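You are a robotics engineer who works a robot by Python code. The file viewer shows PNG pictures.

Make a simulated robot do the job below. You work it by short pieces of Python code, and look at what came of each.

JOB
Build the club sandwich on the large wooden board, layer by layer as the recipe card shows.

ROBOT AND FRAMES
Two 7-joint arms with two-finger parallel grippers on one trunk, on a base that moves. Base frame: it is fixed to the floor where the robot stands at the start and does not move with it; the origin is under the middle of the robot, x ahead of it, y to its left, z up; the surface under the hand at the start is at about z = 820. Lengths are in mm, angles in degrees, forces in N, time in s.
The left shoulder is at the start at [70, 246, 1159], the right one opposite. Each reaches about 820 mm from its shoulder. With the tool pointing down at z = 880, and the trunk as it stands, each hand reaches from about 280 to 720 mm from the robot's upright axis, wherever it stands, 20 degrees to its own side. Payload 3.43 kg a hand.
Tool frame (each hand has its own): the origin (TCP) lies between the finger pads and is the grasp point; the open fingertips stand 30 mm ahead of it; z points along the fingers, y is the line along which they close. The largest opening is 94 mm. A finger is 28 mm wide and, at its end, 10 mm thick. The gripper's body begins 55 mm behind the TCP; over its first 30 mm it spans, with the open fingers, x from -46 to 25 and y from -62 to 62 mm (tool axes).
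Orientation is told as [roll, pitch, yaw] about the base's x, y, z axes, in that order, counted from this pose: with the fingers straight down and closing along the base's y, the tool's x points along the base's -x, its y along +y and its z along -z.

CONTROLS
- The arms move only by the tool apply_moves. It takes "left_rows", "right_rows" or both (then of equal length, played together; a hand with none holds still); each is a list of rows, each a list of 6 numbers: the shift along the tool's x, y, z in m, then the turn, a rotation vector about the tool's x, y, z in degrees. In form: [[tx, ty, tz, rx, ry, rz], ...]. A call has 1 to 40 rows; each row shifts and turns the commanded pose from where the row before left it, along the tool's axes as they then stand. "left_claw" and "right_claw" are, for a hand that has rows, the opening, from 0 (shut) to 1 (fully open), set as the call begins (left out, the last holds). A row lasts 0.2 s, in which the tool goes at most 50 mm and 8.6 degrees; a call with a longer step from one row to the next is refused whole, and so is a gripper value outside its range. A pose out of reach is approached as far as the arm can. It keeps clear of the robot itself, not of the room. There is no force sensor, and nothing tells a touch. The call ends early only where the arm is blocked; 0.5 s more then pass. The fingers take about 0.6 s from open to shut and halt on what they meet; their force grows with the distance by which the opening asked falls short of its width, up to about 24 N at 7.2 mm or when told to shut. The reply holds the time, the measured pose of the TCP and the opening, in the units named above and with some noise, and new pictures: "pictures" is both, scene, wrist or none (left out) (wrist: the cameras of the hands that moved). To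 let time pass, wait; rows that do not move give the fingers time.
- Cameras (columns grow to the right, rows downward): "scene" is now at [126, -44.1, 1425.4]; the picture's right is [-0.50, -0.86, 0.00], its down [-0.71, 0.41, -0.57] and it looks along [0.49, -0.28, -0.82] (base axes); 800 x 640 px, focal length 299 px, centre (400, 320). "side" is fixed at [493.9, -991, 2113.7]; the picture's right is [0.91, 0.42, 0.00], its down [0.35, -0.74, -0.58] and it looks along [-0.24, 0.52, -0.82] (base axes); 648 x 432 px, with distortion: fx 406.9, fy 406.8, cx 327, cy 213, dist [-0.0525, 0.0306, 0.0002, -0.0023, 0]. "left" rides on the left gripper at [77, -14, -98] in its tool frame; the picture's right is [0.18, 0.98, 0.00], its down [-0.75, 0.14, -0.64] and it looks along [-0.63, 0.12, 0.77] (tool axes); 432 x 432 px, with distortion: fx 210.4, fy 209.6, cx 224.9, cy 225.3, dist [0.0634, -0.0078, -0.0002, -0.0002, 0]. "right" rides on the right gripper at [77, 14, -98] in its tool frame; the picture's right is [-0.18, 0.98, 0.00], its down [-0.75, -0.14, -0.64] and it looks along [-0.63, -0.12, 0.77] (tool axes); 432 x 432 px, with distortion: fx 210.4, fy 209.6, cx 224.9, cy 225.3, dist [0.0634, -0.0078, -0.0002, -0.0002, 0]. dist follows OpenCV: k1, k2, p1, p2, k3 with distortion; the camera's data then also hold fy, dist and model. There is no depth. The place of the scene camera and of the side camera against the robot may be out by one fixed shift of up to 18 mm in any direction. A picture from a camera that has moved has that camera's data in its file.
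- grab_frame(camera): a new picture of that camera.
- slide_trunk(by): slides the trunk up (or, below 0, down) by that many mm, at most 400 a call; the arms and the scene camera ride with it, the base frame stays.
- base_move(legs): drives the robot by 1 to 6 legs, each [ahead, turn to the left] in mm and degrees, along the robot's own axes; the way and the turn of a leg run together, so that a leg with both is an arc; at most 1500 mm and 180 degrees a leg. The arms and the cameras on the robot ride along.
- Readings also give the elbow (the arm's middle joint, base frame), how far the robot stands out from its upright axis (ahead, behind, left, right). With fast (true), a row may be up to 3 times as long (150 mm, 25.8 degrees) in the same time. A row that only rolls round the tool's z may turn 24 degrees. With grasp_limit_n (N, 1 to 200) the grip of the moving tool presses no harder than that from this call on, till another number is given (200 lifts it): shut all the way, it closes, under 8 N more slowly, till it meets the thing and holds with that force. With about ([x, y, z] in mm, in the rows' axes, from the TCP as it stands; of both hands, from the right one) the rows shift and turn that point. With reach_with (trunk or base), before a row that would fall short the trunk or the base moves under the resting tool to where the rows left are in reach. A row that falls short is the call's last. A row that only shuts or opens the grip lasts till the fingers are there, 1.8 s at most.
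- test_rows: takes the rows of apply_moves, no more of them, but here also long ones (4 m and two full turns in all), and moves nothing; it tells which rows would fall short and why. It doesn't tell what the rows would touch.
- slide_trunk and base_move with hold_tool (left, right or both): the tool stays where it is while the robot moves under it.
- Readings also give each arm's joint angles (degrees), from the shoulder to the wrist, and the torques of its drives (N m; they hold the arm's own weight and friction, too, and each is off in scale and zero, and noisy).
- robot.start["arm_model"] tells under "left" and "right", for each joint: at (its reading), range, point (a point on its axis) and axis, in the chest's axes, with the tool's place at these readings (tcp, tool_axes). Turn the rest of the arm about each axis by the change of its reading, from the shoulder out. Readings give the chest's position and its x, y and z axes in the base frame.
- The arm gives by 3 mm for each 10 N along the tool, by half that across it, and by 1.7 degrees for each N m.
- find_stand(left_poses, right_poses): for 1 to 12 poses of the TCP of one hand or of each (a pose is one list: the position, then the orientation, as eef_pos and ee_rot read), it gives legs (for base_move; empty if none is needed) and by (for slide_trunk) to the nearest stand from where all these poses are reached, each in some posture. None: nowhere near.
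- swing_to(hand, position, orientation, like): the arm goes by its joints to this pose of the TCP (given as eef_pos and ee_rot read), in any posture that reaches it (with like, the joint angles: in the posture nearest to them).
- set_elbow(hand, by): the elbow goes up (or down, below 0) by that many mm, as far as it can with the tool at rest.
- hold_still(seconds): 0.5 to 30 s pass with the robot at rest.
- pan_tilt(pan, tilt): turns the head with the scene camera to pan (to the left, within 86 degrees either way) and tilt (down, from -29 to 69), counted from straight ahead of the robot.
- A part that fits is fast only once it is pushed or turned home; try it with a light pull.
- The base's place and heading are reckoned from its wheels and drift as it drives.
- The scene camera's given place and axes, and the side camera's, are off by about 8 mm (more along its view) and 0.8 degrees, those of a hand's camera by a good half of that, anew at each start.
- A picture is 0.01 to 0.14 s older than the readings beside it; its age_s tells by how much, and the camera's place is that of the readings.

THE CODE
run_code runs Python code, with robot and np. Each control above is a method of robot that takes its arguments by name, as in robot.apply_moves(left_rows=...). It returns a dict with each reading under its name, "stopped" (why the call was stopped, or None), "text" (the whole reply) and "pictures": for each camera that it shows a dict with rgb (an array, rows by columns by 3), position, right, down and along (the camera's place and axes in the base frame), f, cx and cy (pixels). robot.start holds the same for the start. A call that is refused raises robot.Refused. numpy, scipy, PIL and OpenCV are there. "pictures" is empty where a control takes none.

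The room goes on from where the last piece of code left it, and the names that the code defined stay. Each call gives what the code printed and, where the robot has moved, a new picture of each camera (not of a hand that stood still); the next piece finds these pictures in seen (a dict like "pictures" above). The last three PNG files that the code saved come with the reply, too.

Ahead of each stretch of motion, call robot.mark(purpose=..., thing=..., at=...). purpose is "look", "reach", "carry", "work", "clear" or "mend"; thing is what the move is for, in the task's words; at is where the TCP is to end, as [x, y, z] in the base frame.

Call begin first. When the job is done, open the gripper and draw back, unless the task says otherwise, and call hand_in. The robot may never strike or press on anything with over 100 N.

Request:
begin()

```text
The code runs in /workdir/runs/start0.
t: 0.0
left_eef_pos: [418.6, -64.2, 1140.1]
left_ee_rot: [0.0, 0.0, 0.1]
left_grip_width: 94.1
left_joint angles: [130.4, 6.1, 74.4, 86.3, 99.3, 101.8, -139.1]
left_joint torques: [10.39, 4.6, 8.32, -6.7, 0.02, 0.1, 0.07]
left_elbow: [300.1, 250.3, 1345.3]
right_eef_pos: [359.0, -386.1, 1090.9]
right_ee_rot: [0.0, 0.1, 0.1]
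right_grip_width: 94.0
right_joint angles: [169.6, -17.6, -35.3, 125.3, 42.9, -68.7, -28.1]
right_joint torques: [7.86, -1.82, -1.6, -6.56, 0.09, 0.05, 0.1]
right_elbow: [146.8, -176.6, 1431.1]
trunk travel left (down, up): [-739.0, 101.0]
robot x, y, heading: [-0.8, 1.3, 0.1]
stands out: [479.0, 272.0, 313.0, 448.0]
chest position: [1.1, 0.2, 1159.4]
chest axes: [[1.0, 0.0, -0.0001], [0.0, 1.0, 0.0001], [0.0001, -0.0001, 1.0]]
head pan, tilt: [-30.1, 55.5]
at 0 s; pictures: scene, right, left, side
```

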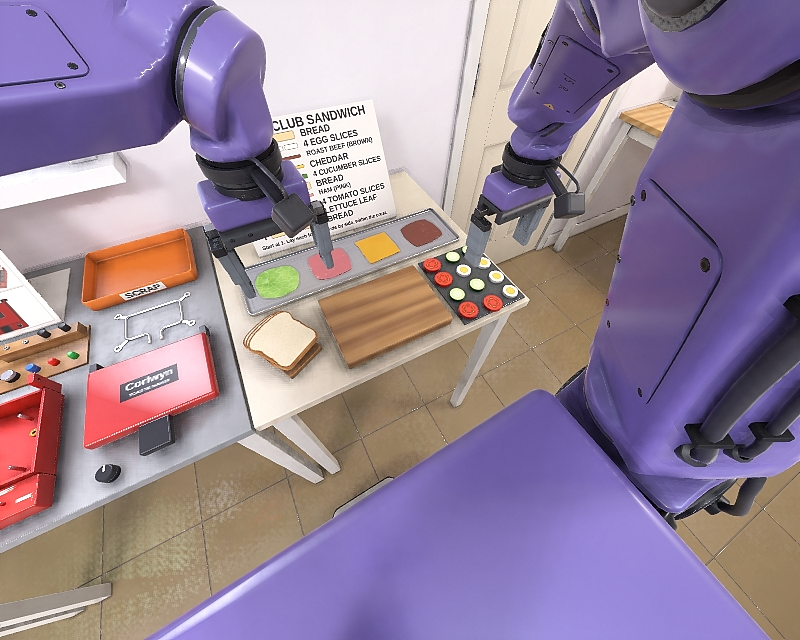

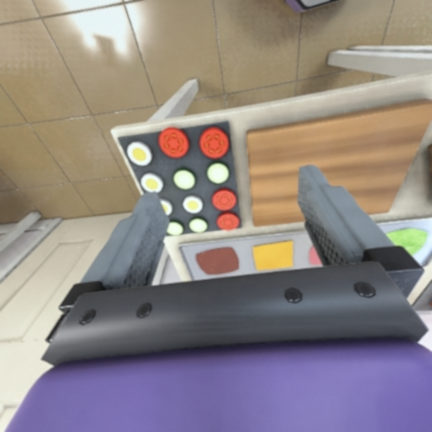

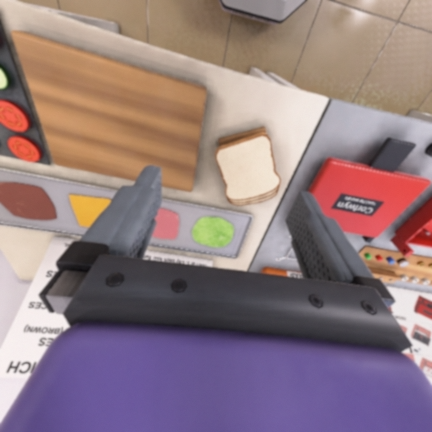

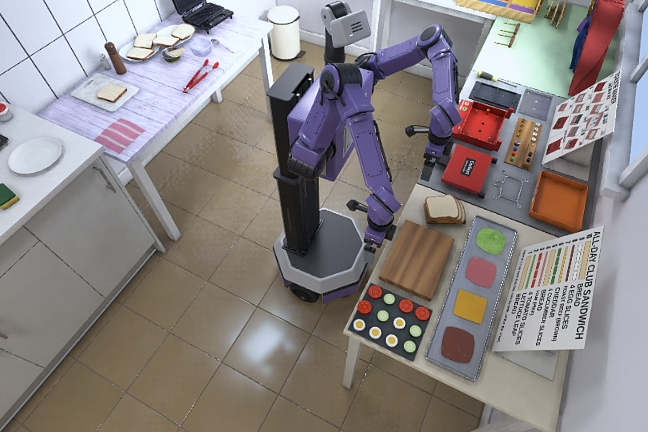

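```python
from PIL import Image
import cv2, os
S=robot.start
print(S.keys())
print(S['arm_model'])
for k,p in S['pictures'].items():
    print(k,{a:(b if a!='rgb' else b.shape) for a,b in p.items()})
def crop(p,box,s,name):
    im=Image.fromarray(p['rgb'] if isinstance(p,dict) else p).crop(box)
    im=im.resize((int(im.width*s),int(im.height*s)),Image.LANCZOS); im.save(name)
P=S['pictures']
crop(P['scene'],(230,80,420,270),5,'a.png')
crop(P['side'],(480,210,620,370),6,'b.png')
Image.open('b.png').rotate(90,expand=True).save('b.png')
crop(P['scene'],(230,190,540,400),4,'c.png')
```

```text
dict_keys(['stopped', 'text', 't', 'left_eef_pos', 'left_ee_rot', 'left_grip_width', 'left_joint angles', 'left_joint torques', 'left_elbow', 'right_eef_pos', 'right_ee_rot', 'right_grip_width', 'right_joint angles', 'right_joint torques', 'right_elbow', 'trunk travel left (down, up)', 'robot x, y, heading', 'stands out', 'chest position', 'chest axes', 'head pan, tilt', 'pictures', 'arm_model'])
{'left': {'at': [130.39, 6.05, 74.42, 86.27, 99.29, 101.78, -139.07], 'range': [[-66.0, 170.0], [-23.0, 147.0], [-147.0, 147.0], [2.0, 144.0], [-164.0, 164.0], [-164.0, 164.0], [-172.0, 172.0]], 'point': [[69.9, 177.2, 0.1], [69.9, 246.4, 0.1], [135.6, 255.6, 56.0], [296.6, 248.5, 182.5], [350.6, 151.9, 191.6], [418.9, -63.9, 169.6], [419.0, -63.9, 114.6]], 'axis': [[0.0, -1.0, 0.0001], [-0.6481, 0.0001, 0.7616], [-0.7573, -0.1055, -0.6445], [0.6027, 0.267, -0.752], [-0.3001, 0.949, 0.0964], [0.566, 0.6552, 0.5003], [-0.0008, 0.0005, 1.0]], 'slides': [False, False, False, False, False, False, False], 'tcp': [419.1, -64.0, -20.4], 'tool_axes': [[-1.0, -0.0013, -0.0008], [-0.0013, 1.0, -0.0005], [0.0008, -0.0005, -1.0]]}, 'right': {'at': [169.6, -17.61, -35.25, 125.31, 42.91, -68.73, -28.13], 'range':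 [[-66.0, 170.0], [-23.0, 147.0], [-147.0, 147.0], [2.0, 144.0], [-164.0, 164.0], [-164.0, 164.0], [-172.0, 172.0]], 'point': [[69.9, -177.0, 0.1], [69.9, -246.2, 0.1], [84.8, -219.9, 81.5], [144.4, -174.9, 272.3], [225.1, -243.7, 239.5], [357.5, -385.6, 120.8], [357.5, -385.6, 65.8]], 'axis': [[0.0, -1.0, 0.0001], [0.9836, 0.0, -0.1804], [0.172, 0.3026, 0.9375], [0.5231, 0.7783, -0.3472], [0.5817, -0.6238, -0.522], [-0.408, -0.7638, -0.5002], [0.0003, -0.0001, -1.0]], 'slides': [False, False, False, False, False, False, False], 'tcp': [357.5, -385.7, -69.2], 'tool_axes': [[-1.0, -0.0001, -0.0003], [-0.0001, 1.0, -0.0001], [0.0003, -0.0001, -1.0]]}}
scene {'position': array([ 126. ,  -44.1, 1425.4]), 'right': array([-0.5017, -0.865 ,  0.    ]), 'down': array([-0.7129,  0.4135, -0.5663]), 'along': array([ 0.4899, -0.2841, -0.8242]), 'f': 299.1, 'cx': 400.0, 'cy': 320.0, 'age_s': 0.118, 'rgb': (640, 800, 3)}
right {'position': array([ 282.1, -371.7, 1186.9]), 'right': array([1.835e-01, 9.830e-01, 4.000e-04]), 'down': array([ 0.7542, -0.141 ,  0.6413]), 'along': array([ 0.6305, -0.1174, -0.7673]), 'f': 210.4, 'cx': 224.9, 'cy': 225.3, 'fy': 209.6, 'dist': array([ 0.0634, -0.0078, -0.0002, -0.0002,  0.    ]), 'model': 'radial', 'age_s': 0.106, 'rgb': (432, 432, 3)}
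left {'position': array([ 341.5,  -78.6, 1236.1]), 'right': array([-1.868e-01,  9.824e-01, -7.000e-04]), 'down': array([0.7522, 0.1434, 0.643 ]), 'along': array([ 0.6318,  0.1196, -0.7658]), 'f': 210.4, 'cx': 224.9, 'cy': 225.3, 'fy': 209.6, 'dist': array([ 0.0634, -0.0078, -0.0002, -0.0002,  0.    ]), 'model': 'radial', 'age_s': 0.099, 'rgb': (432, 432, 3)}
side {'position': array([ 493.9, -991. , 2113.7]), 'right': array([0.9057, 0.4239, 0.    ]), 'down': array([ 0.3461, -0.7395, -0.5773]), 'along': array([-0.2447,  0.5229, -0.8165]), 'f': 406.9, 'cx': 327.0, 'cy': 213.0, 'fy': 406.8, 'dist': array([-0.0525,  0.0306,  0.0002, -0.0023,  0.    ]), 'model': 'radial', 'age_s': 0.125, 'rgb': (432, 648, 3)}
at 0 s; pictures: a.png, b.png, c.png
```

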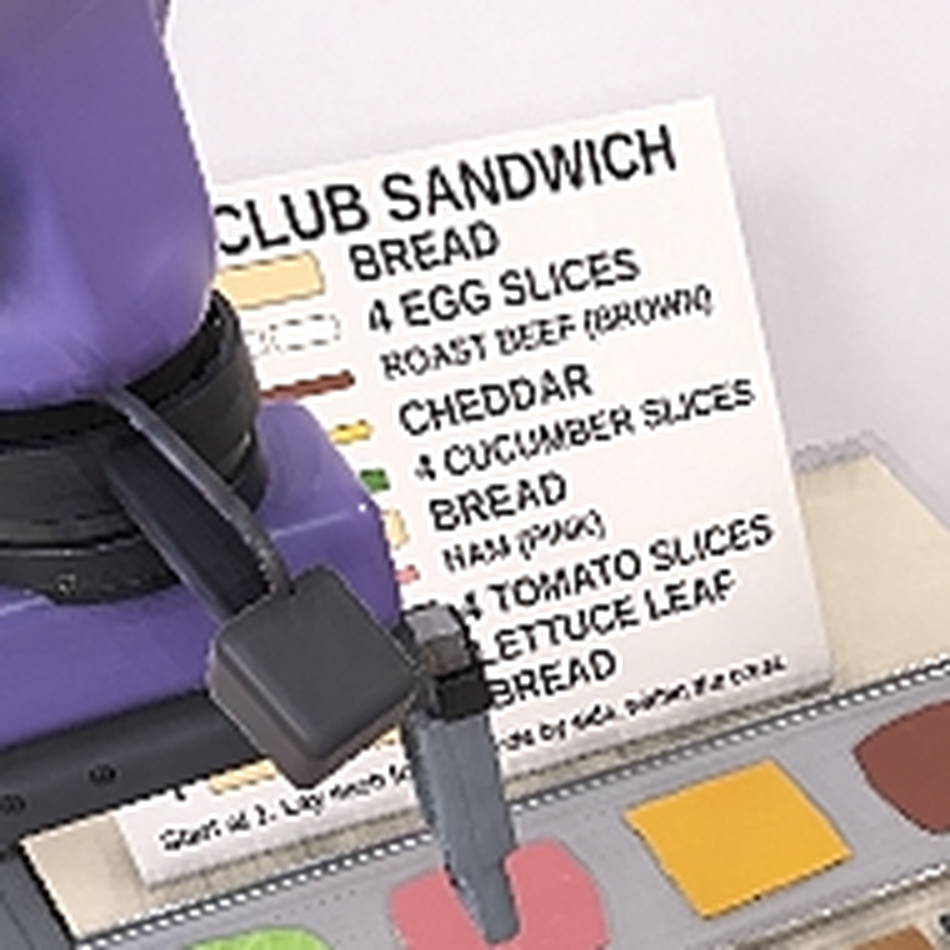

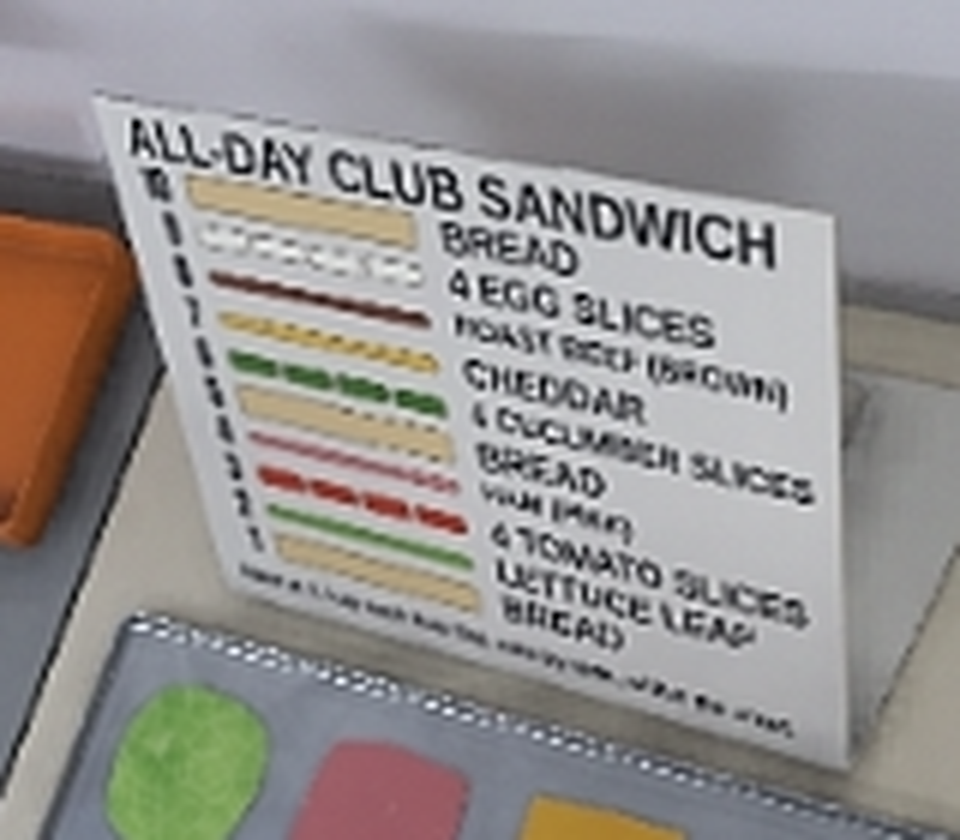

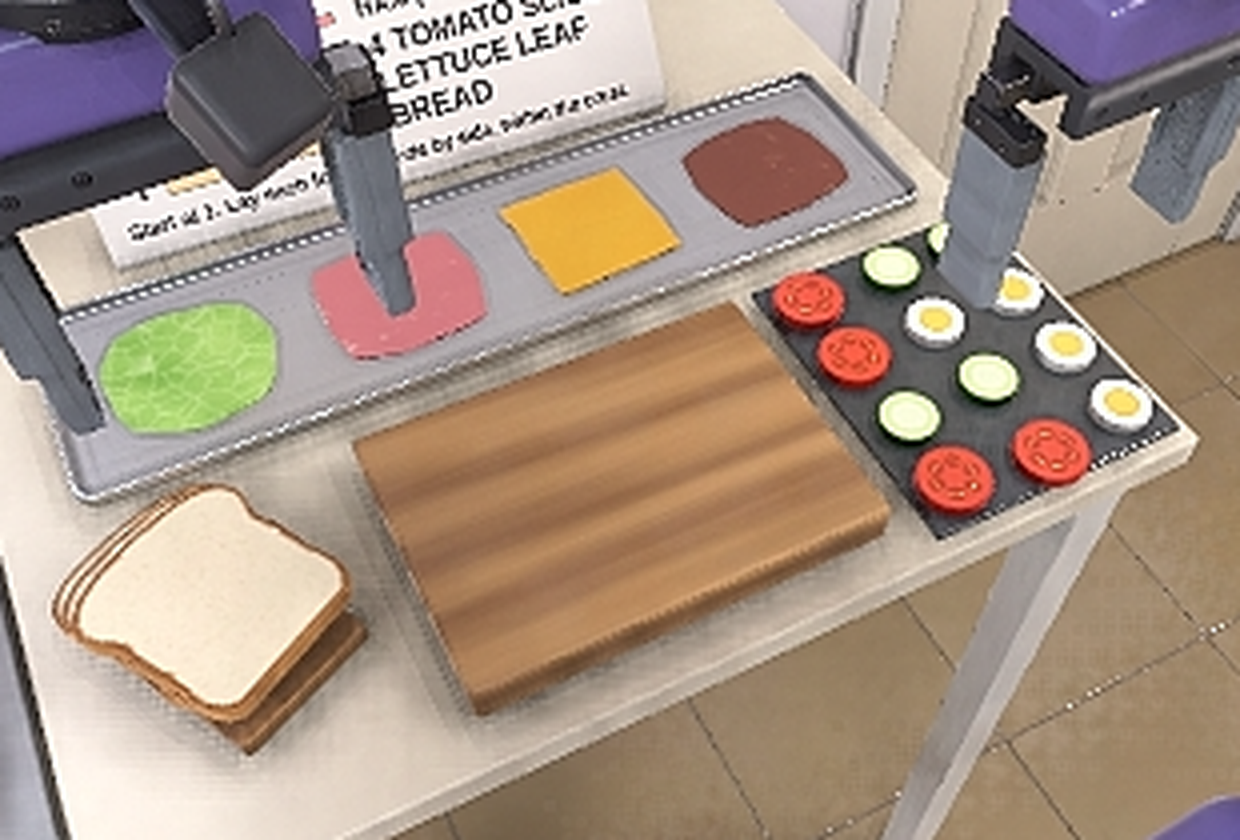

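```python
def avg(cam,n=6):
    fs=[]
    for i in range(n):
        r=robot.grab_frame(camera=cam)
        p=r['pictures'][cam]
        fs.append(p['rgb'].astype(np.float32))
    q=dict(p); q['rgb']=np.clip(np.mean(fs,0),0,255).astype(np.uint8)
    return q
A0={c:avg(c) for c in ['scene','side','left','right']}
crop(A0['side'],(335,180,535,400),5,'a.png')
crop(A0['left'],(0,20,300,280),4,'b.png')
crop(A0['right'],(100,80,432,290),4,'c.png')
```

```text
at 0 s; pictures: a.png, b.png, c.png
```

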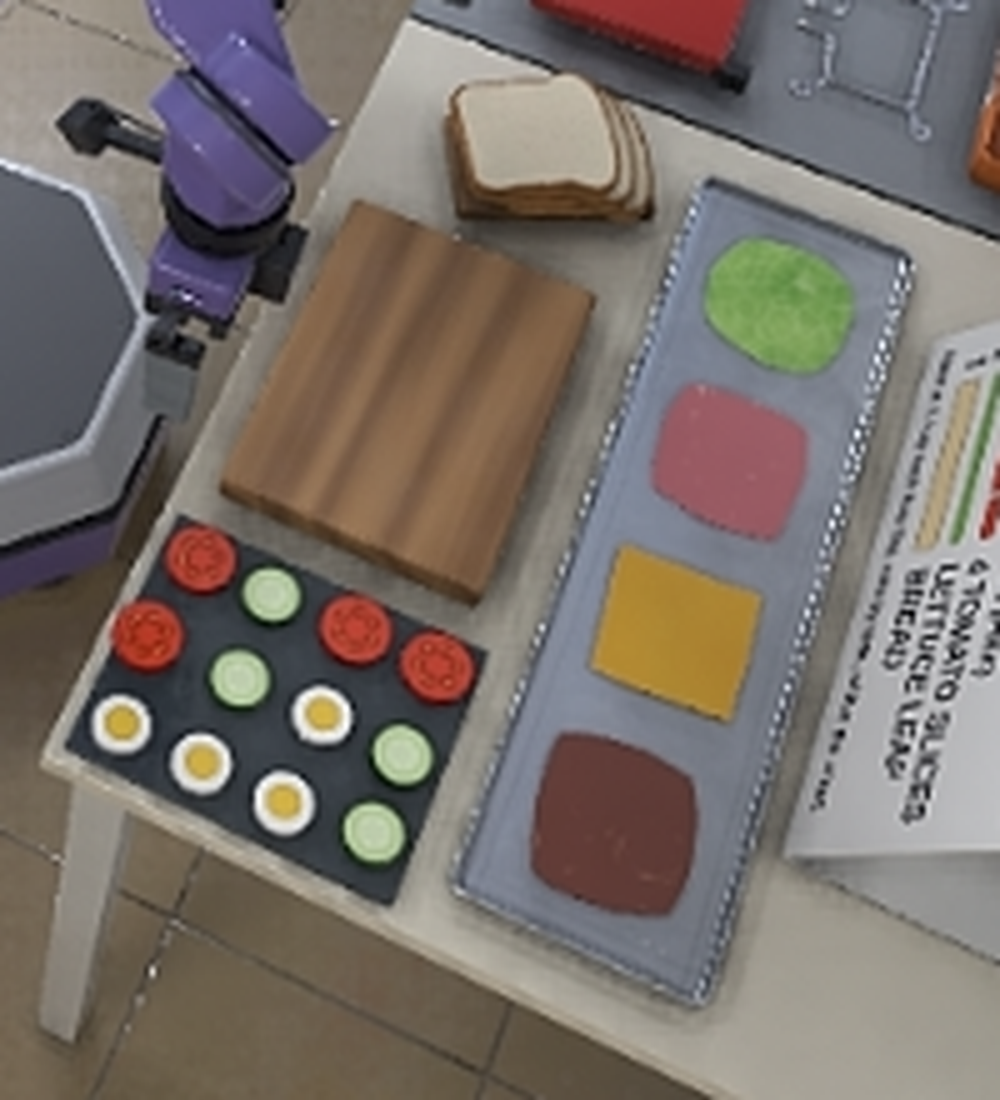

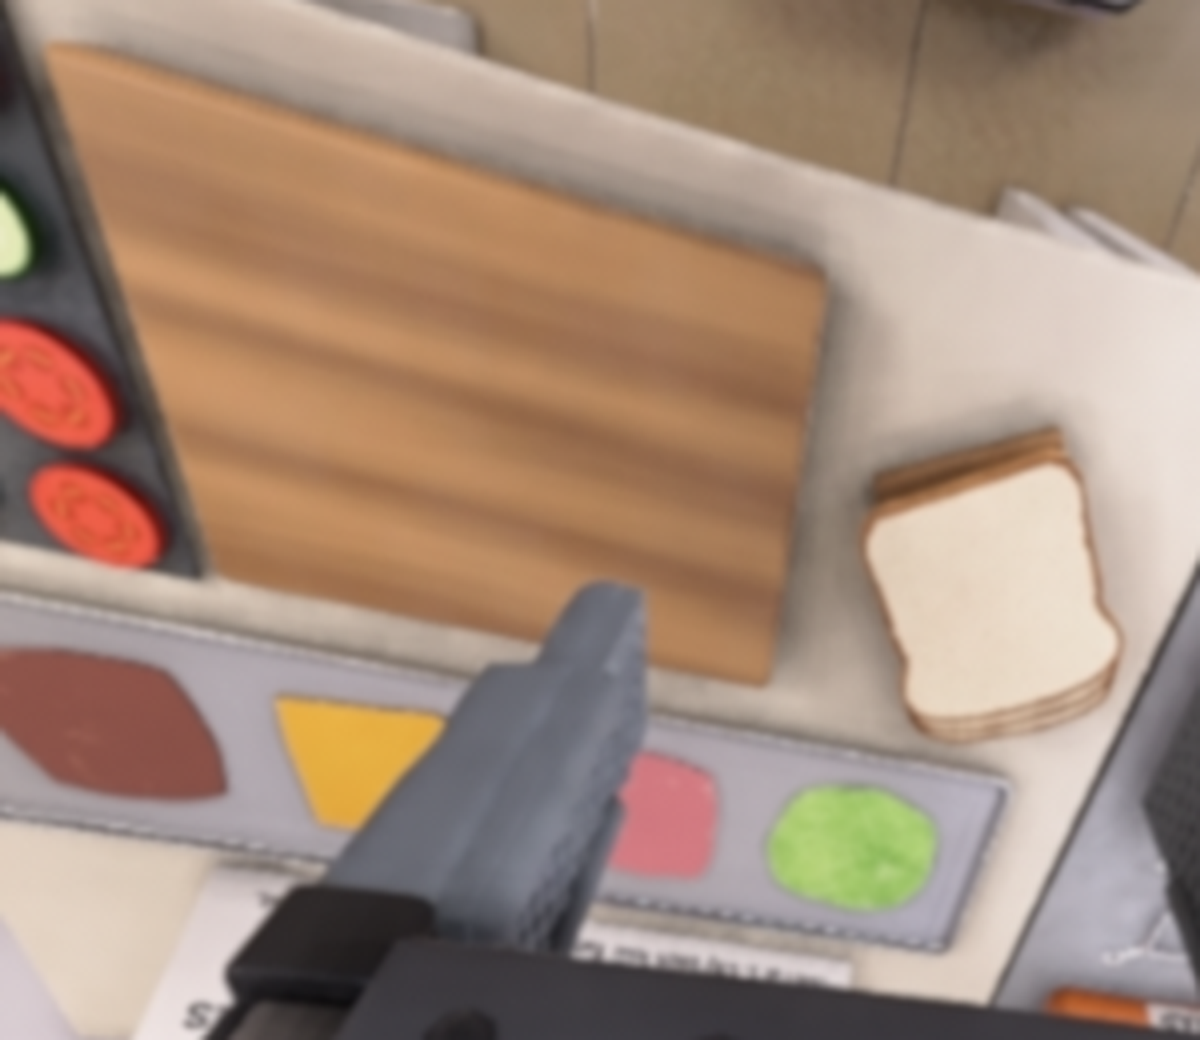

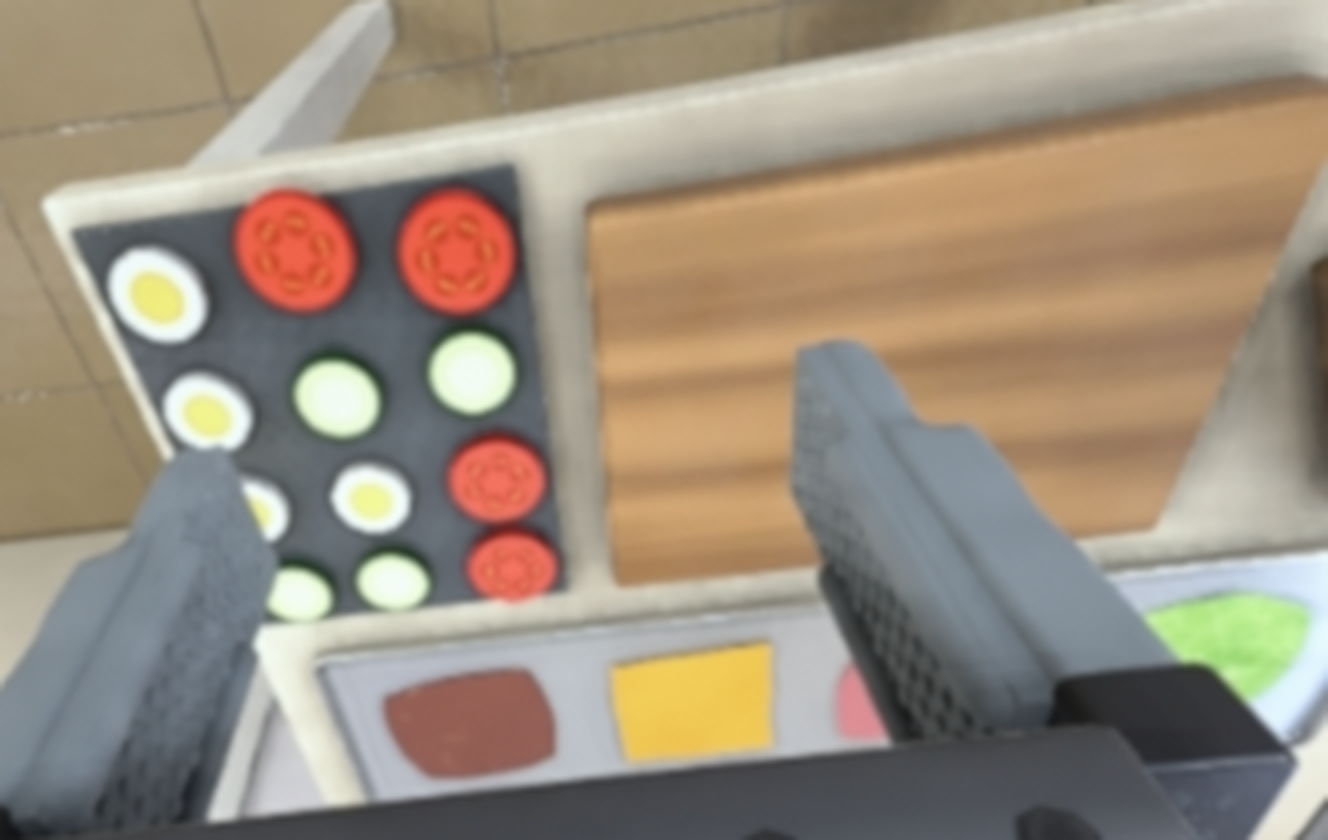

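```python
from scipy.spatial.transform import Rotation as Rot
from scipy.optimize import least_squares
def camK(p):
    return np.array([[p['f'],0,p['cx']],[0,p.get('fy',p['f']),p['cy']],[0,0,1.]]), np.array(p.get('dist',np.zeros(5)),float)
def camR(p):
    M=np.array([p['right'],p['down'],p['along']],float)
    U,_,Vt=np.linalg.svd(M); return U@Vt
def ray(p,uv):
    K,D=camK(p)
    n=cv2.undistortPoints(np.array(uv,float).reshape(-1,1,2),K,D).reshape(-1,2)
    d=np.c_[n,np.ones(len(n))]@camR(p)
    return d
def onz(p,uv,z):
    d=ray(p,uv); o=np.array(p['position'],float)
    r=o+d*((z-o[2])/d[:,2:3])
    return r[0] if np.ndim(uv)==1 else r
def proj(p,X):
    K,D=camK(p); X=np.array(X,float)
    c=(X.reshape(-1,3)-p['position'])@camR(p).T
    uv,_=cv2.projectPoints(c,np.zeros(3),np.zeros(3),K,D)
    uv=uv.reshape(-1,2)
    return uv[0] if X.ndim==1 else uv
def tri(obs):
    A=np.zeros((3,3));b=np.zeros(3)
    for p,uv in obs:
        d=ray(p,uv)[0]; d/=np.linalg.norm(d); M=np.eye(3)-np.outer(d,d)
        A+=M;b+=M@p['position']
    return np.linalg.solve(A,b)
def ortho(p,z,x0,x1,y0,y1,s=2):
    # top-down: up = +x, left = +y
    xs=np.arange(x1,x0,-1/s); ys=np.arange(y1,y0,-1/s)
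    X,Y=np.meshgrid(xs,ys,indexing='ij')
    uv=proj(p,np.c_[X.ravel(),Y.ravel(),np.full(X.size,z)]).reshape(X.shape+(2,)).astype(np.float32)
    return cv2.remap(p['rgb'],uv[...,0],uv[...,1],cv2.INTER_CUBIC)
def grid(im,x0,x1,y0,y1,s,step=50):
    im=im.copy()
    for x in range(int(np.ceil(x0/step)*step),int(x1),step):
        r=int((x1-x)*s); cv2.line(im,(0,r),(im.shape[1],r),(0,0,255),1); cv2.putText(im,str(x),(2,r-2),0,0.45,(0,0,200),1)
    for y in range(int(np.ceil(y0/step)*step),int(y1),step):
        c=int((y1-y)*s); cv2.line(im,(c,0),(c,im.shape[0]),(0,0,255),1); cv2.putText(im,str(y),(c+2,12),0,0.45,(0,0,200),1)
    return im
def cr(o,s,pts): return [((u)/s+o[0]-0.5,(v)/s+o[1]-0.5) for u,v in pts]
pts={}
def add(cam,o,s,d):
    for k,v in d.items(): pts.setdefault(k,{})[cam]=cr(o,s,[v])[0]
add('scene',(230,190),4,dict(bFL=(353,443),bFR=(733,303),bNR=(888,513),bNL=(478,697),
   t1=(953,478),t2=(1051,449),t3=(854,353),t4=(808,297),c1=(909,415),c2=(988,377),c3=(891,266),e1=(1121,402),e2=(1066,344),e4=(936,319),
   chFL=(498,211),chFR=(617,167),chNR=(682,242),chNL=(564,295),sNL=(940,538),sFL=(752,293)))
add('side',(335,180),5,dict(bFL=(596,295),bFR=(476,594),bNR=(221,484),bNL=(357,199),
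   t1=(200,557),t2=(148,634),t3=(356,627),t4=(437,665),c1=(271,594),c2=(240,677),c3=(402,754),c4=(373,831),e1=(121,723),e2=(201,762),e3=(284,801),e4=(323,714),
   chFL=(762,596),chFR=(729,722),chNR=(589,667),chNL=(620,544),sNL=(180,515),sFL=(488,651),sNR=(66,748),sFR=(390,903)))
add('left',(0,20),4,dict(bFL=(770,686),bFR=(215,575),bNR=(46,45),bNL=(826,270),t4=(96,516),chNR=(275,696),chFR=(320,826)))
add('right',(100,80),4,dict(bFL=(1156,528),bFR=(617,585),bNR=(587,210),t1=(457,253),t2=(295,253),t3=(497,481),t4=(512,568),c1=(472,373),c2=(338,398),c3=(393,582),e1=(157,297),e2=(208,415),e4=(371,500),
   chFL=(773,746),chFR=(627,763),chNR=(610,665),chNL=(772,641),sNL=(514,165),sNR=(72,230)))
for k,d in pts.items():
    if len(d)>1:
        X=tri([(A0[c],uv) for c,uv in d.items()])
        print(k,X.round(1),{c:(proj(A0[c],X)-uv).round(1).tolist() for c,uv in d.items()})
b=(230,700,-560,100)
Image.fromarray(grid(ortho(A0['scene'],825,*b,s=1.8),*b,1.8)).save('a.png')
Image.fromarray(grid(ortho(A0['side'],825,*b,s=1.8),*b,1.8)).save('b.png')
```

```text
bFL [ 585.7 -101.5  860.4] {'scene': [5.7, 6.4], 'side': [0.1, 1.4], 'left': [0.3, 5.0], 'right': [7.0, 4.0]}
bFR [ 574.8 -357.1  858.5] {'scene': [4.8, 5.3], 'side': [0.6, 0.6], 'left': [-0.4, 4.0], 'right': [4.1, 3.5]}
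bNR [ 392.4 -350.3  855.1] {'scene': [5.6, 5.1], 'side': [0.8, 0.3], 'left': [-2.0, 3.2], 'right': [5.9, 5.8]}
bNL [399.7 -95.2 877.5] {'scene': [4.6, 3.1], 'side': [0.7, -1.3], 'left': [0.1, 7.1]}
t1 [ 399.7 -403.7  850.7] {'scene': [5.5, 3.2], 'side': [1.2, 0.2], 'right': [4.8, 5.5]}
t2 [ 388.3 -467.9  850.4] {'scene': [5.0, 3.1], 'side': [1.3, -0.1], 'right': [4.1, 5.6]}
t3 [ 510.4 -408.   849.4] {'scene': [4.6, 3.9], 'side': [0.8, 0.5], 'right': [4.3, 5.4]}
t4 [ 565.3 -409.8  844.6] {'scene': [4.5, 5.4], 'side': [0.1, 0.6], 'left': [-1.1, 4.8], 'right': [4.2, 3.6]}
c1 [ 451.8 -408.8  850. ] {'scene': [4.9, 3.6], 'side': [1.0, 0.3], 'right': [4.3, 5.4]}
c2 [ 453.  -470.8  849.2] {'scene': [4.6, 3.3], 'side': [0.9, 0.1], 'right': [4.0, 5.3]}
c3 [ 565.1 -475.9  846.9] {'scene': [4.0, 3.8], 'side': [0.8, 0.5], 'right': [3.5, 5.0]}
e1 [ 395.6 -530.1  849.2] {'scene': [4.7, 3.2], 'side': [1.4, -0.2], 'right': [3.6, 5.3]}
e2 [ 450.9 -532.6  847.8] {'scene': [4.3, 3.3], 'side': [1.2, -0.1], 'right': [3.3, 5.0]}
e4 [ 510.  -472.2  848.3] {'scene': [4.1, 3.5], 'side': [0.7, 0.3], 'right': [3.7, 5.1]}
chFL [ 755.  -269.2  838.8] {'scene': [3.8, 4.6], 'side': [1.0, 1.2], 'right': [4.1, 4.8]}
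chFR [ 752.2 -365.3  836.7] {'scene': [3.9, 5.5], 'side': [0.1, 1.1], 'left': [-0.4, 3.7], 'right': [3.3, 3.2]}
chNR [ 658.1 -366.5  836.7] {'scene': [4.2, 6.0], 'side': [0.0, 0.9], 'left': [-0.8, 4.3], 'right': [3.8, 3.8]}
chNL [ 656.8 -272.2  839.2] {'scene': [4.0, 4.6], 'side': [0.9, 1.1], 'right': [4.2, 5.1]}
sNL [ 374.8 -376.5  841. ] {'scene': [5.2, 2.9], 'side': [1.0, 0.3], 'right': [4.9, 5.5]}
sFL [ 598.5 -380.6  848.6] {'scene': [2.6, 1.6], 'side': [2.4, -0.7]}
sNR [ 362.7 -558.5  834.5] {'side': [-0.7, -0.1], 'right': [1.2, 1.4]}
at 0 s; pictures: a.png, b.png
```

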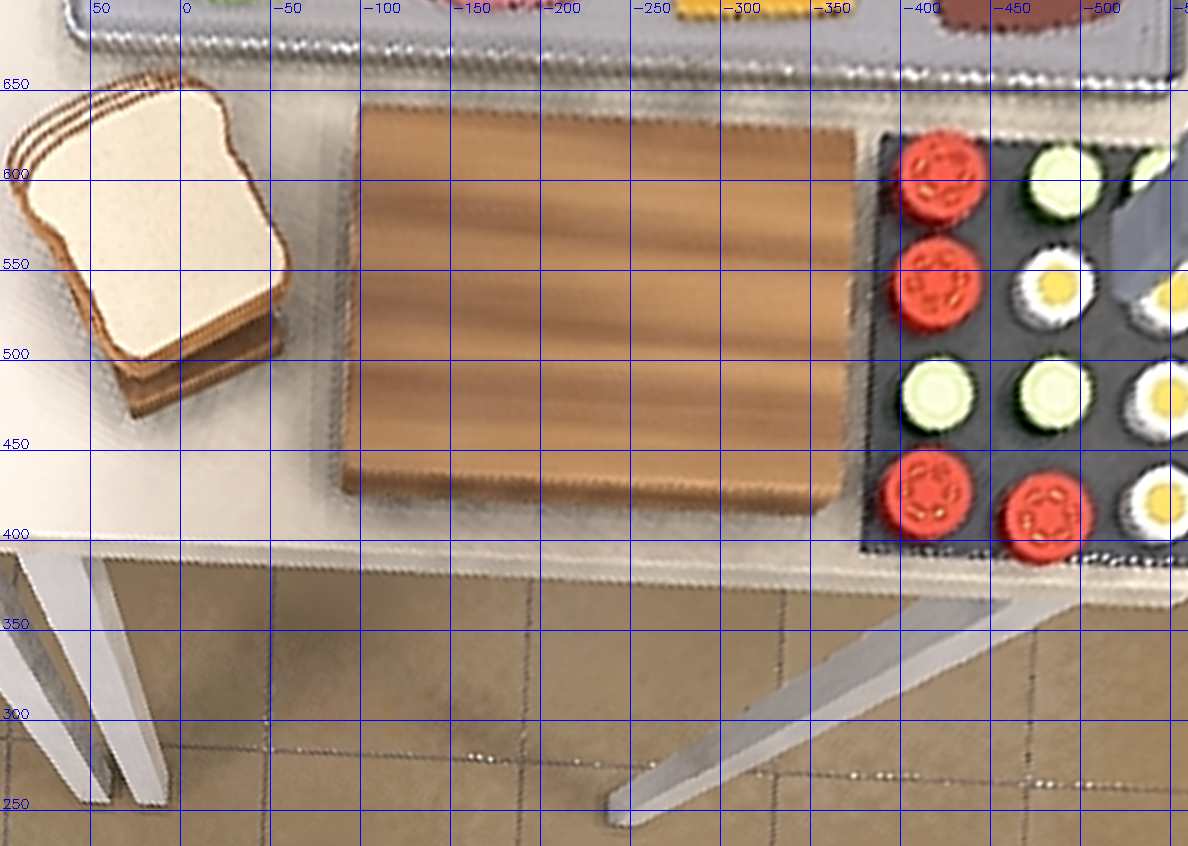

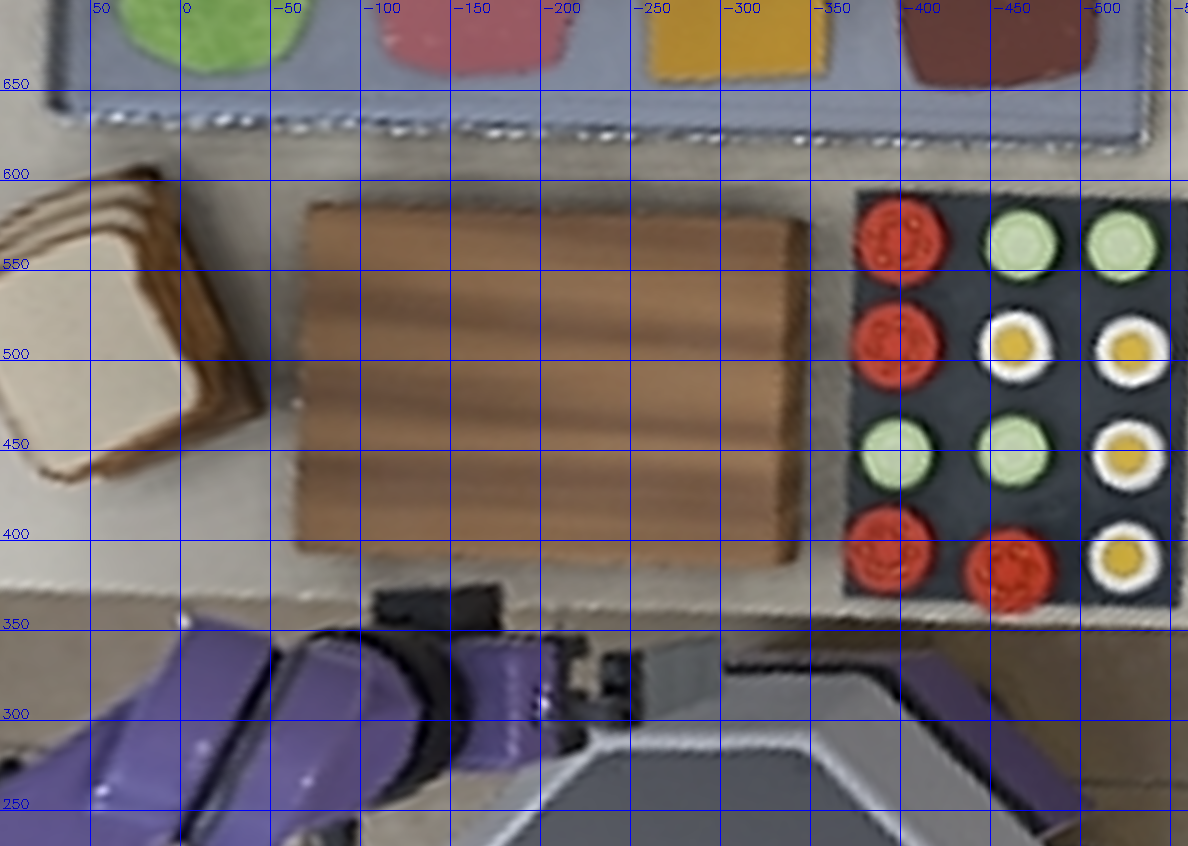

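```python
def adj(p,v):
    q=dict(p); R=camR(p)
    q['position']=np.array(p['position'],float)+np.array(v[:3])@R
    R2=Rot.from_rotvec(np.radians(v[3:6])).as_matrix().T@R
    q['right'],q['down'],q['along']=R2
    return q
use={k:dict(d) for k,d in pts.items() if len(d)>1}
del use['bNL']['scene']; del use['sFL']
use['bNL']=dict(pts['bNL'])
names=list(use); cams=['scene','side','left','right']
X0=np.array([tri([(A0[c],uv) for c,uv in use[k].items()]) for k in names])
sig={'scene':(13,.8),'side':(13,.8),'left':(3,.4),'right':(3,.4)}
def res(x):
    cs={c:adj(A0[c],x[6*i:6*i+6]) for i,c in enumerate(cams)}
    X=x[24:].reshape(-1,3); r=[]
    for k,Xk in zip(names,X):
        for c,uv in use[k].items(): r+=list((proj(cs[c],Xk)-uv)/0.5)
    for i,c in enumerate(cams): r+=list(x[6*i:6*i+3]/sig[c][0])+list(x[6*i+3:6*i+6]/sig[c][1])
    D=dict(zip(names,X))
    for g in (['bFL','bFR','bNR','bNL'],['t1','t2','t3','t4'],['c1','c2','c3'],['e1','e2','e4'],['chFL','chFR','chNR','chNL'],['sNL','sNR']):
        z=np.array([D[k][2] for k in g]); r+=list((z-z.mean())/0.5)
    return np.array(r)
sol=least_squares(res,np.r_[np.zeros(24),X0.ravel()],loss='soft_l1')
cv0={c:sol.x[6*i:6*i+6] for i,c in enumerate(cams)}
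C0={c:adj(A0[c],cv0[c]) for c in cams}
for c in cams: print(c,cv0[c].round(2))
for k,X in zip(names,sol.x[24:].reshape(-1,3)): print(k,X.round(1),{c:(proj(C0[c],X)-uv).round(1).tolist() for c,uv in use[k].items()})
crop(A0['scene'],(235,300,335,390),10,'a.png')
crop(A0['side'],(415,185,475,235),16,'b.png')
crop(A0['left'],(205,115,295,215),10,'c.png')
```

```text
scene [ 7.54 18.47  5.23 -0.33  0.9  -0.75]
side [ 0.    2.01 -1.31 -0.52 -0.2   0.29]
left [-0.36  1.12 -0.83  0.16  0.02  0.06]
right [ 0.56 -0.53  0.55  0.16 -0.21 -0.2 ]
bFL [ 586.3 -104.6  840.5] {'scene': [0.0, 0.1], 'side': [0.1, 0.1], 'left': [0.0, 0.2], 'right': [-0.1, -0.3]}
bFR [ 575.6 -365.8  840.6] {'scene': [0.4, -0.2], 'side': [0.6, 0.1], 'left': [0.9, -0.2], 'right': [-0.4, -0.3]}
bNR [ 389.1 -357.9  839.9] {'scene': [0.4, -0.5], 'side': [0.3, -0.9], 'left': [-0.1, -0.5], 'right': [0.6, 2.3]}
bNL [396.4 -98.9 840.4] {'scene': [-0.3, 0.6], 'side': [-0.7, 0.1], 'left': [-0.3, 0.2]}
t1 [ 395.7 -412.6  828.2] {'scene': [0.1, -0.0], 'side': [0.2, 0.1], 'right': [0.1, -0.1]}
t2 [ 383.9 -478.7  828.2] {'scene': [-0.1, 0.0], 'side': [0.1, 0.0], 'right': [-0.1, -0.0]}
t3 [ 508.3 -417.1  828.3] {'scene': [0.0, 0.1], 'side': [-0.1, 0.2], 'right': [0.1, 0.1]}
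t4 [ 564.8 -419.3  828.1] {'scene': [0.3, 0.2], 'side': [-0.3, -0.1], 'left': [-0.1, 0.5], 'right': [0.2, -0.0]}
c1 [ 448.7 -417.7  828.2] {'scene': [-0.1, 0.1], 'side': [0.1, 0.0], 'right': [-0.1, -0.0]}
c2 [ 449.9 -481.5  828.2] {'scene': [-0.1, -0.1], 'side': [-0.1, 0.1], 'right': [0.0, -0.1]}
c3 [ 563.  -486.1  828.2] {'scene': [0.1, -0.1], 'side': [-0.1, -0.1], 'right': [0.1, 0.1]}
e1 [ 391.3 -542.5  828.6] {'scene': [-0.1, 0.1], 'side': [0.2, 0.0], 'right': [-0.1, -0.1]}
e2 [ 447.6 -544.5  828.5] {'scene': [-0.2, -0.1], 'side': [0.1, -0.1], 'right': [-0.2, -0.1]}
e4 [ 507.6 -482.6  828.5] {'scene': [-0.1, -0.1], 'side': [-0.2, 0.0], 'right': [-0.0, -0.0]}
chFL [ 753.8 -276.1  819.3] {'scene': [0.1, -0.2], 'side': [-0.1, -0.1], 'right': [0.1, 0.0]}
chFR [ 754.5 -373.6  819.5] {'scene': [0.0, -0.1], 'side': [0.2, 0.2], 'left': [0.1, -0.2], 'right': [-0.0, -0.1]}
chNR [ 659.1 -374.9  819.4] {'scene': [0.1, 0.6], 'side': [-0.1, 0.1], 'left': [-0.1, 0.1], 'right': [0.1, 0.3]}
chNL [ 654.9 -278.7  819.4] {'scene': [-0.1, 0.1], 'side': [-0.1, -0.1], 'right': [-0.1, 0.1]}
sNL [ 369.9 -384.4  817.6] {'scene': [-0.4, -0.2], 'side': [-0.1, -0.0], 'right': [-0.1, -0.1]}
sNR [ 363.1 -569.3  817.6] {'side': [-0.2, -0.0], 'right': [0.0, 0.1]}
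at 0 s; pictures: a.png, b.png, c.png
```

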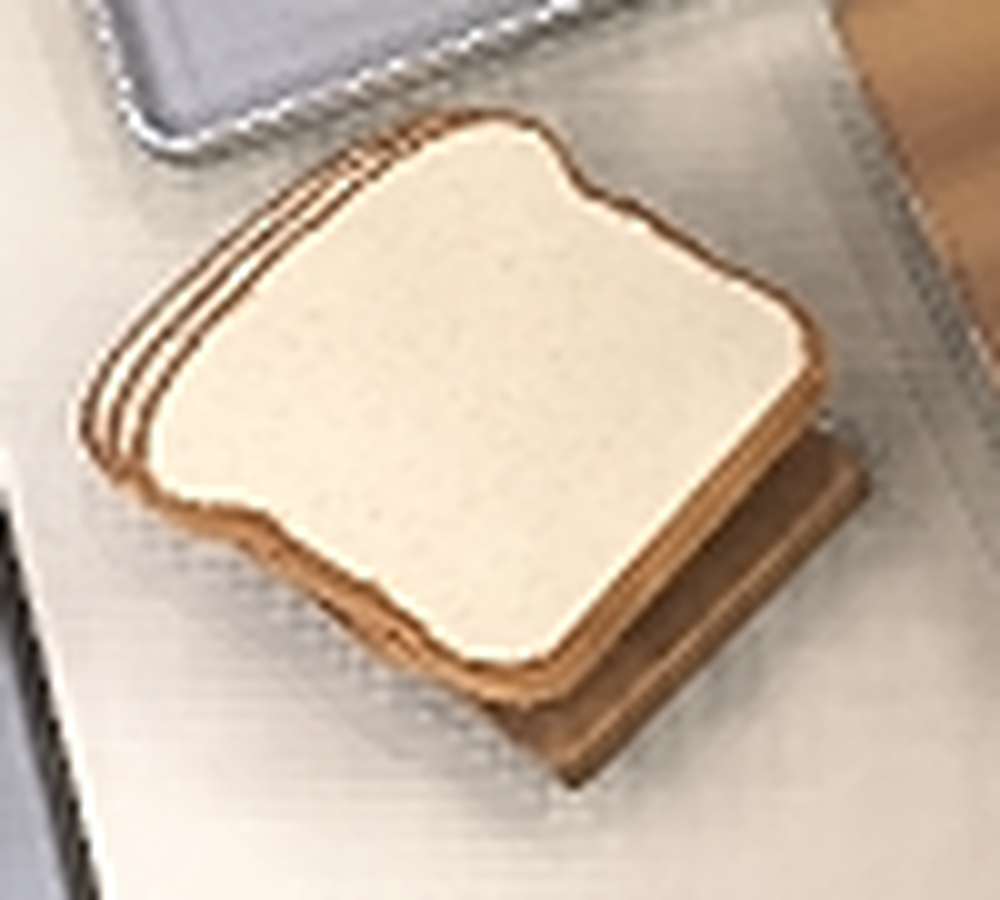

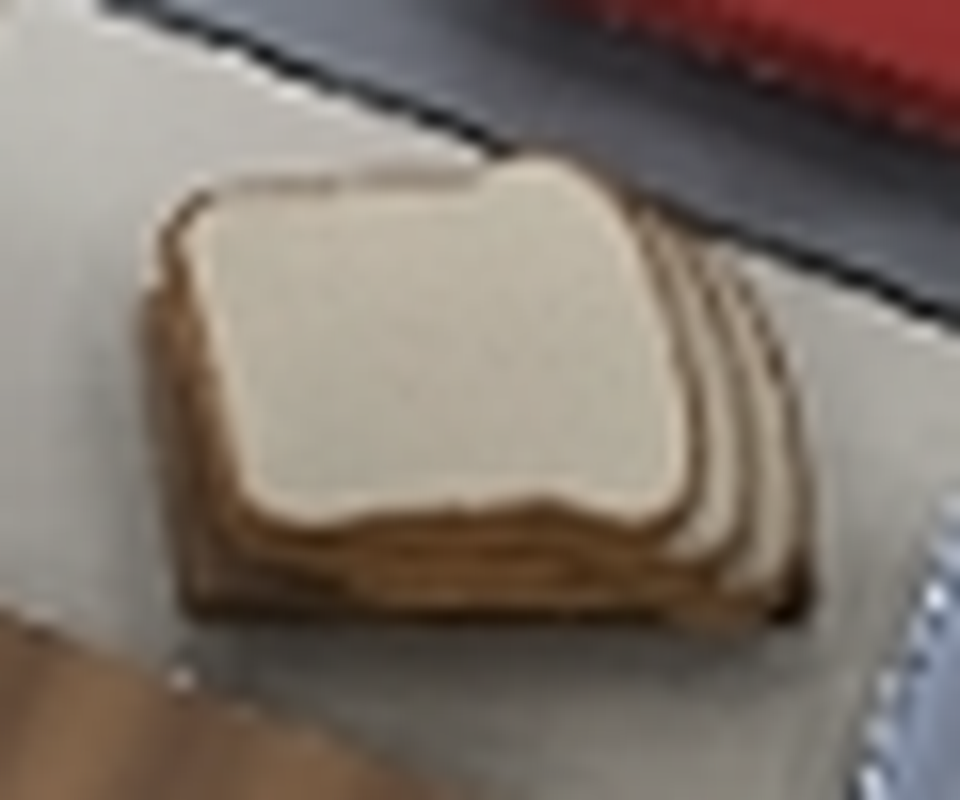

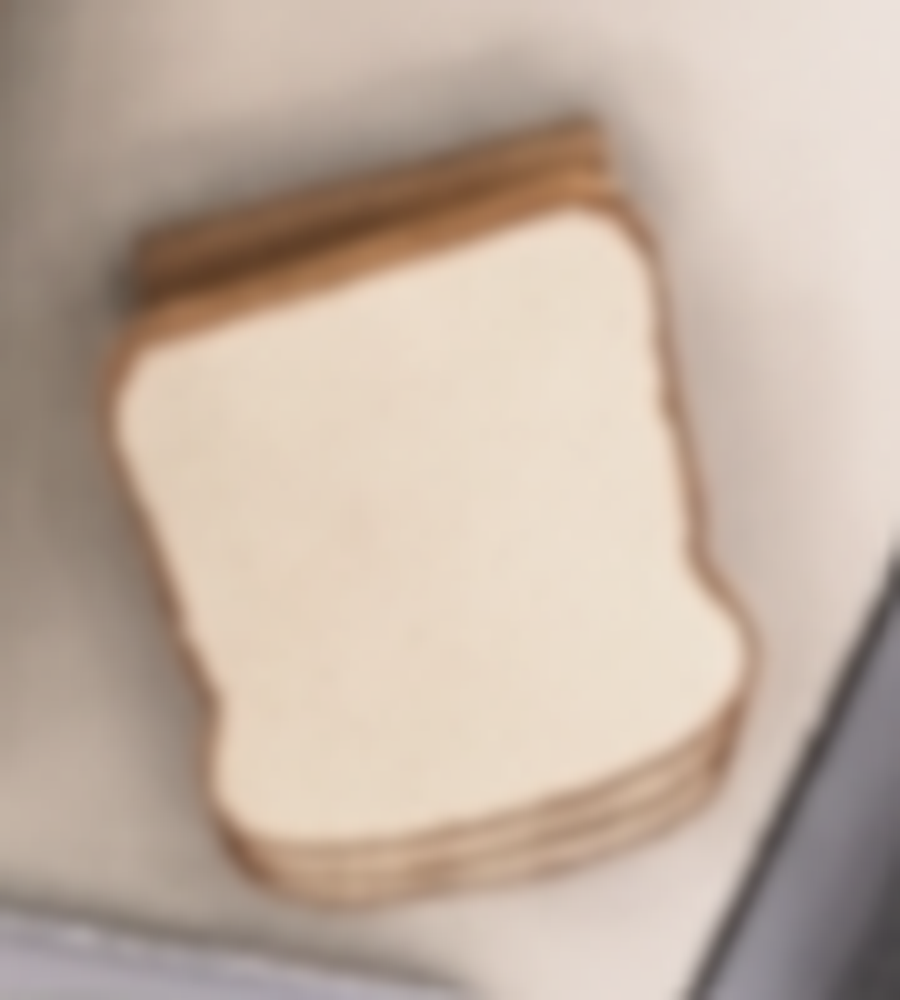

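```python
def contour(p,box,seed,chan,thr,s=8):
    im=np.array(Image.fromarray(p['rgb']).crop(box).resize(((box[2]-box[0])*s,(box[3]-box[1])*s),Image.BICUBIC)).astype(float)
    m=(chan(im)>thr).astype(np.uint8)
    n,l=cv2.connectedComponents(m)
    m=(l==l[int((seed[1]-box[1])*s),int((seed[0]-box[0])*s)]).astype(np.uint8)
    c=max(cv2.findContours(m,cv2.RETR_EXTERNAL,cv2.CHAIN_APPROX_NONE)[0],key=len)[:,0,:].astype(float)
    return (c+0.5)/s-0.5+box[:2]
cs={}
cs['scene']=contour(A0['scene'],(235,300,335,390),(285,338),lambda i:i[...,2],170)
cs['side']=contour(A0['side'],(415,185,475,235),(441,207),lambda i:i[...,2],135)
cs['left']=contour(A0['left'],(205,115,295,215),(247,168),lambda i:i[...,2],165)
def cen(W):
    M=cv2.moments(W[:,:2].astype(np.float32)); return np.array([M['m10']/M['m00'],M['m01']/M['m00']]),M['m00']
for z in (855,860,865,870,875):
    print(z,[(c,cen(onz(C0[c],cs[c],z))[0].round(1),round(cen(onz(C0[c],cs[c],z))[1])) for c in cs])
b=(440,640,-80,120)
ims=[grid(ortho(C0[c],866,*b,s=3),*b,3,20) for c in cs]
Image.fromarray(np.hstack(ims)).save('a.png')
b=(340,840,-600,120)
Image.fromarray(grid(ortho(C0['side'],820,*b,s=2),*b,2,50)).save('b.png')
Image.fromarray(grid(ortho(C0['scene'],820,*b,s=2),*b,2,50)).save('c.png')
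```

```text
855 [('scene', array([ 5.166e+02, -3.000e-01]), 10768), ('side', array([472. ,  14.1]), 17433), ('left', array([ 5.134e+02, -4.000e-01]), 10665)]
860 [('scene', array([513. ,  -0.7]), 10575), ('side', array([472.1,  10.1]), 17294), ('left', array([511.2,  -1.4]), 10388)]
865 [('scene', array([509.3,  -1.1]), 10384), ('side', array([472.2,   6.1]), 17157), ('left', array([509. ,  -2.5]), 10114)]
870 [('scene', array([505.7,  -1.5]), 10195), ('side', array([472.3,   2.1]), 17020), ('left', array([506.7,  -3.5]), 9845)]
875 [('scene', array([502. ,  -1.9]), 10007), ('side', array([472.4,  -1.9]), 16883), ('left', array([504.5,  -4.5]), 9579)]
at 0 s; pictures: a.png, b.png, c.png
```

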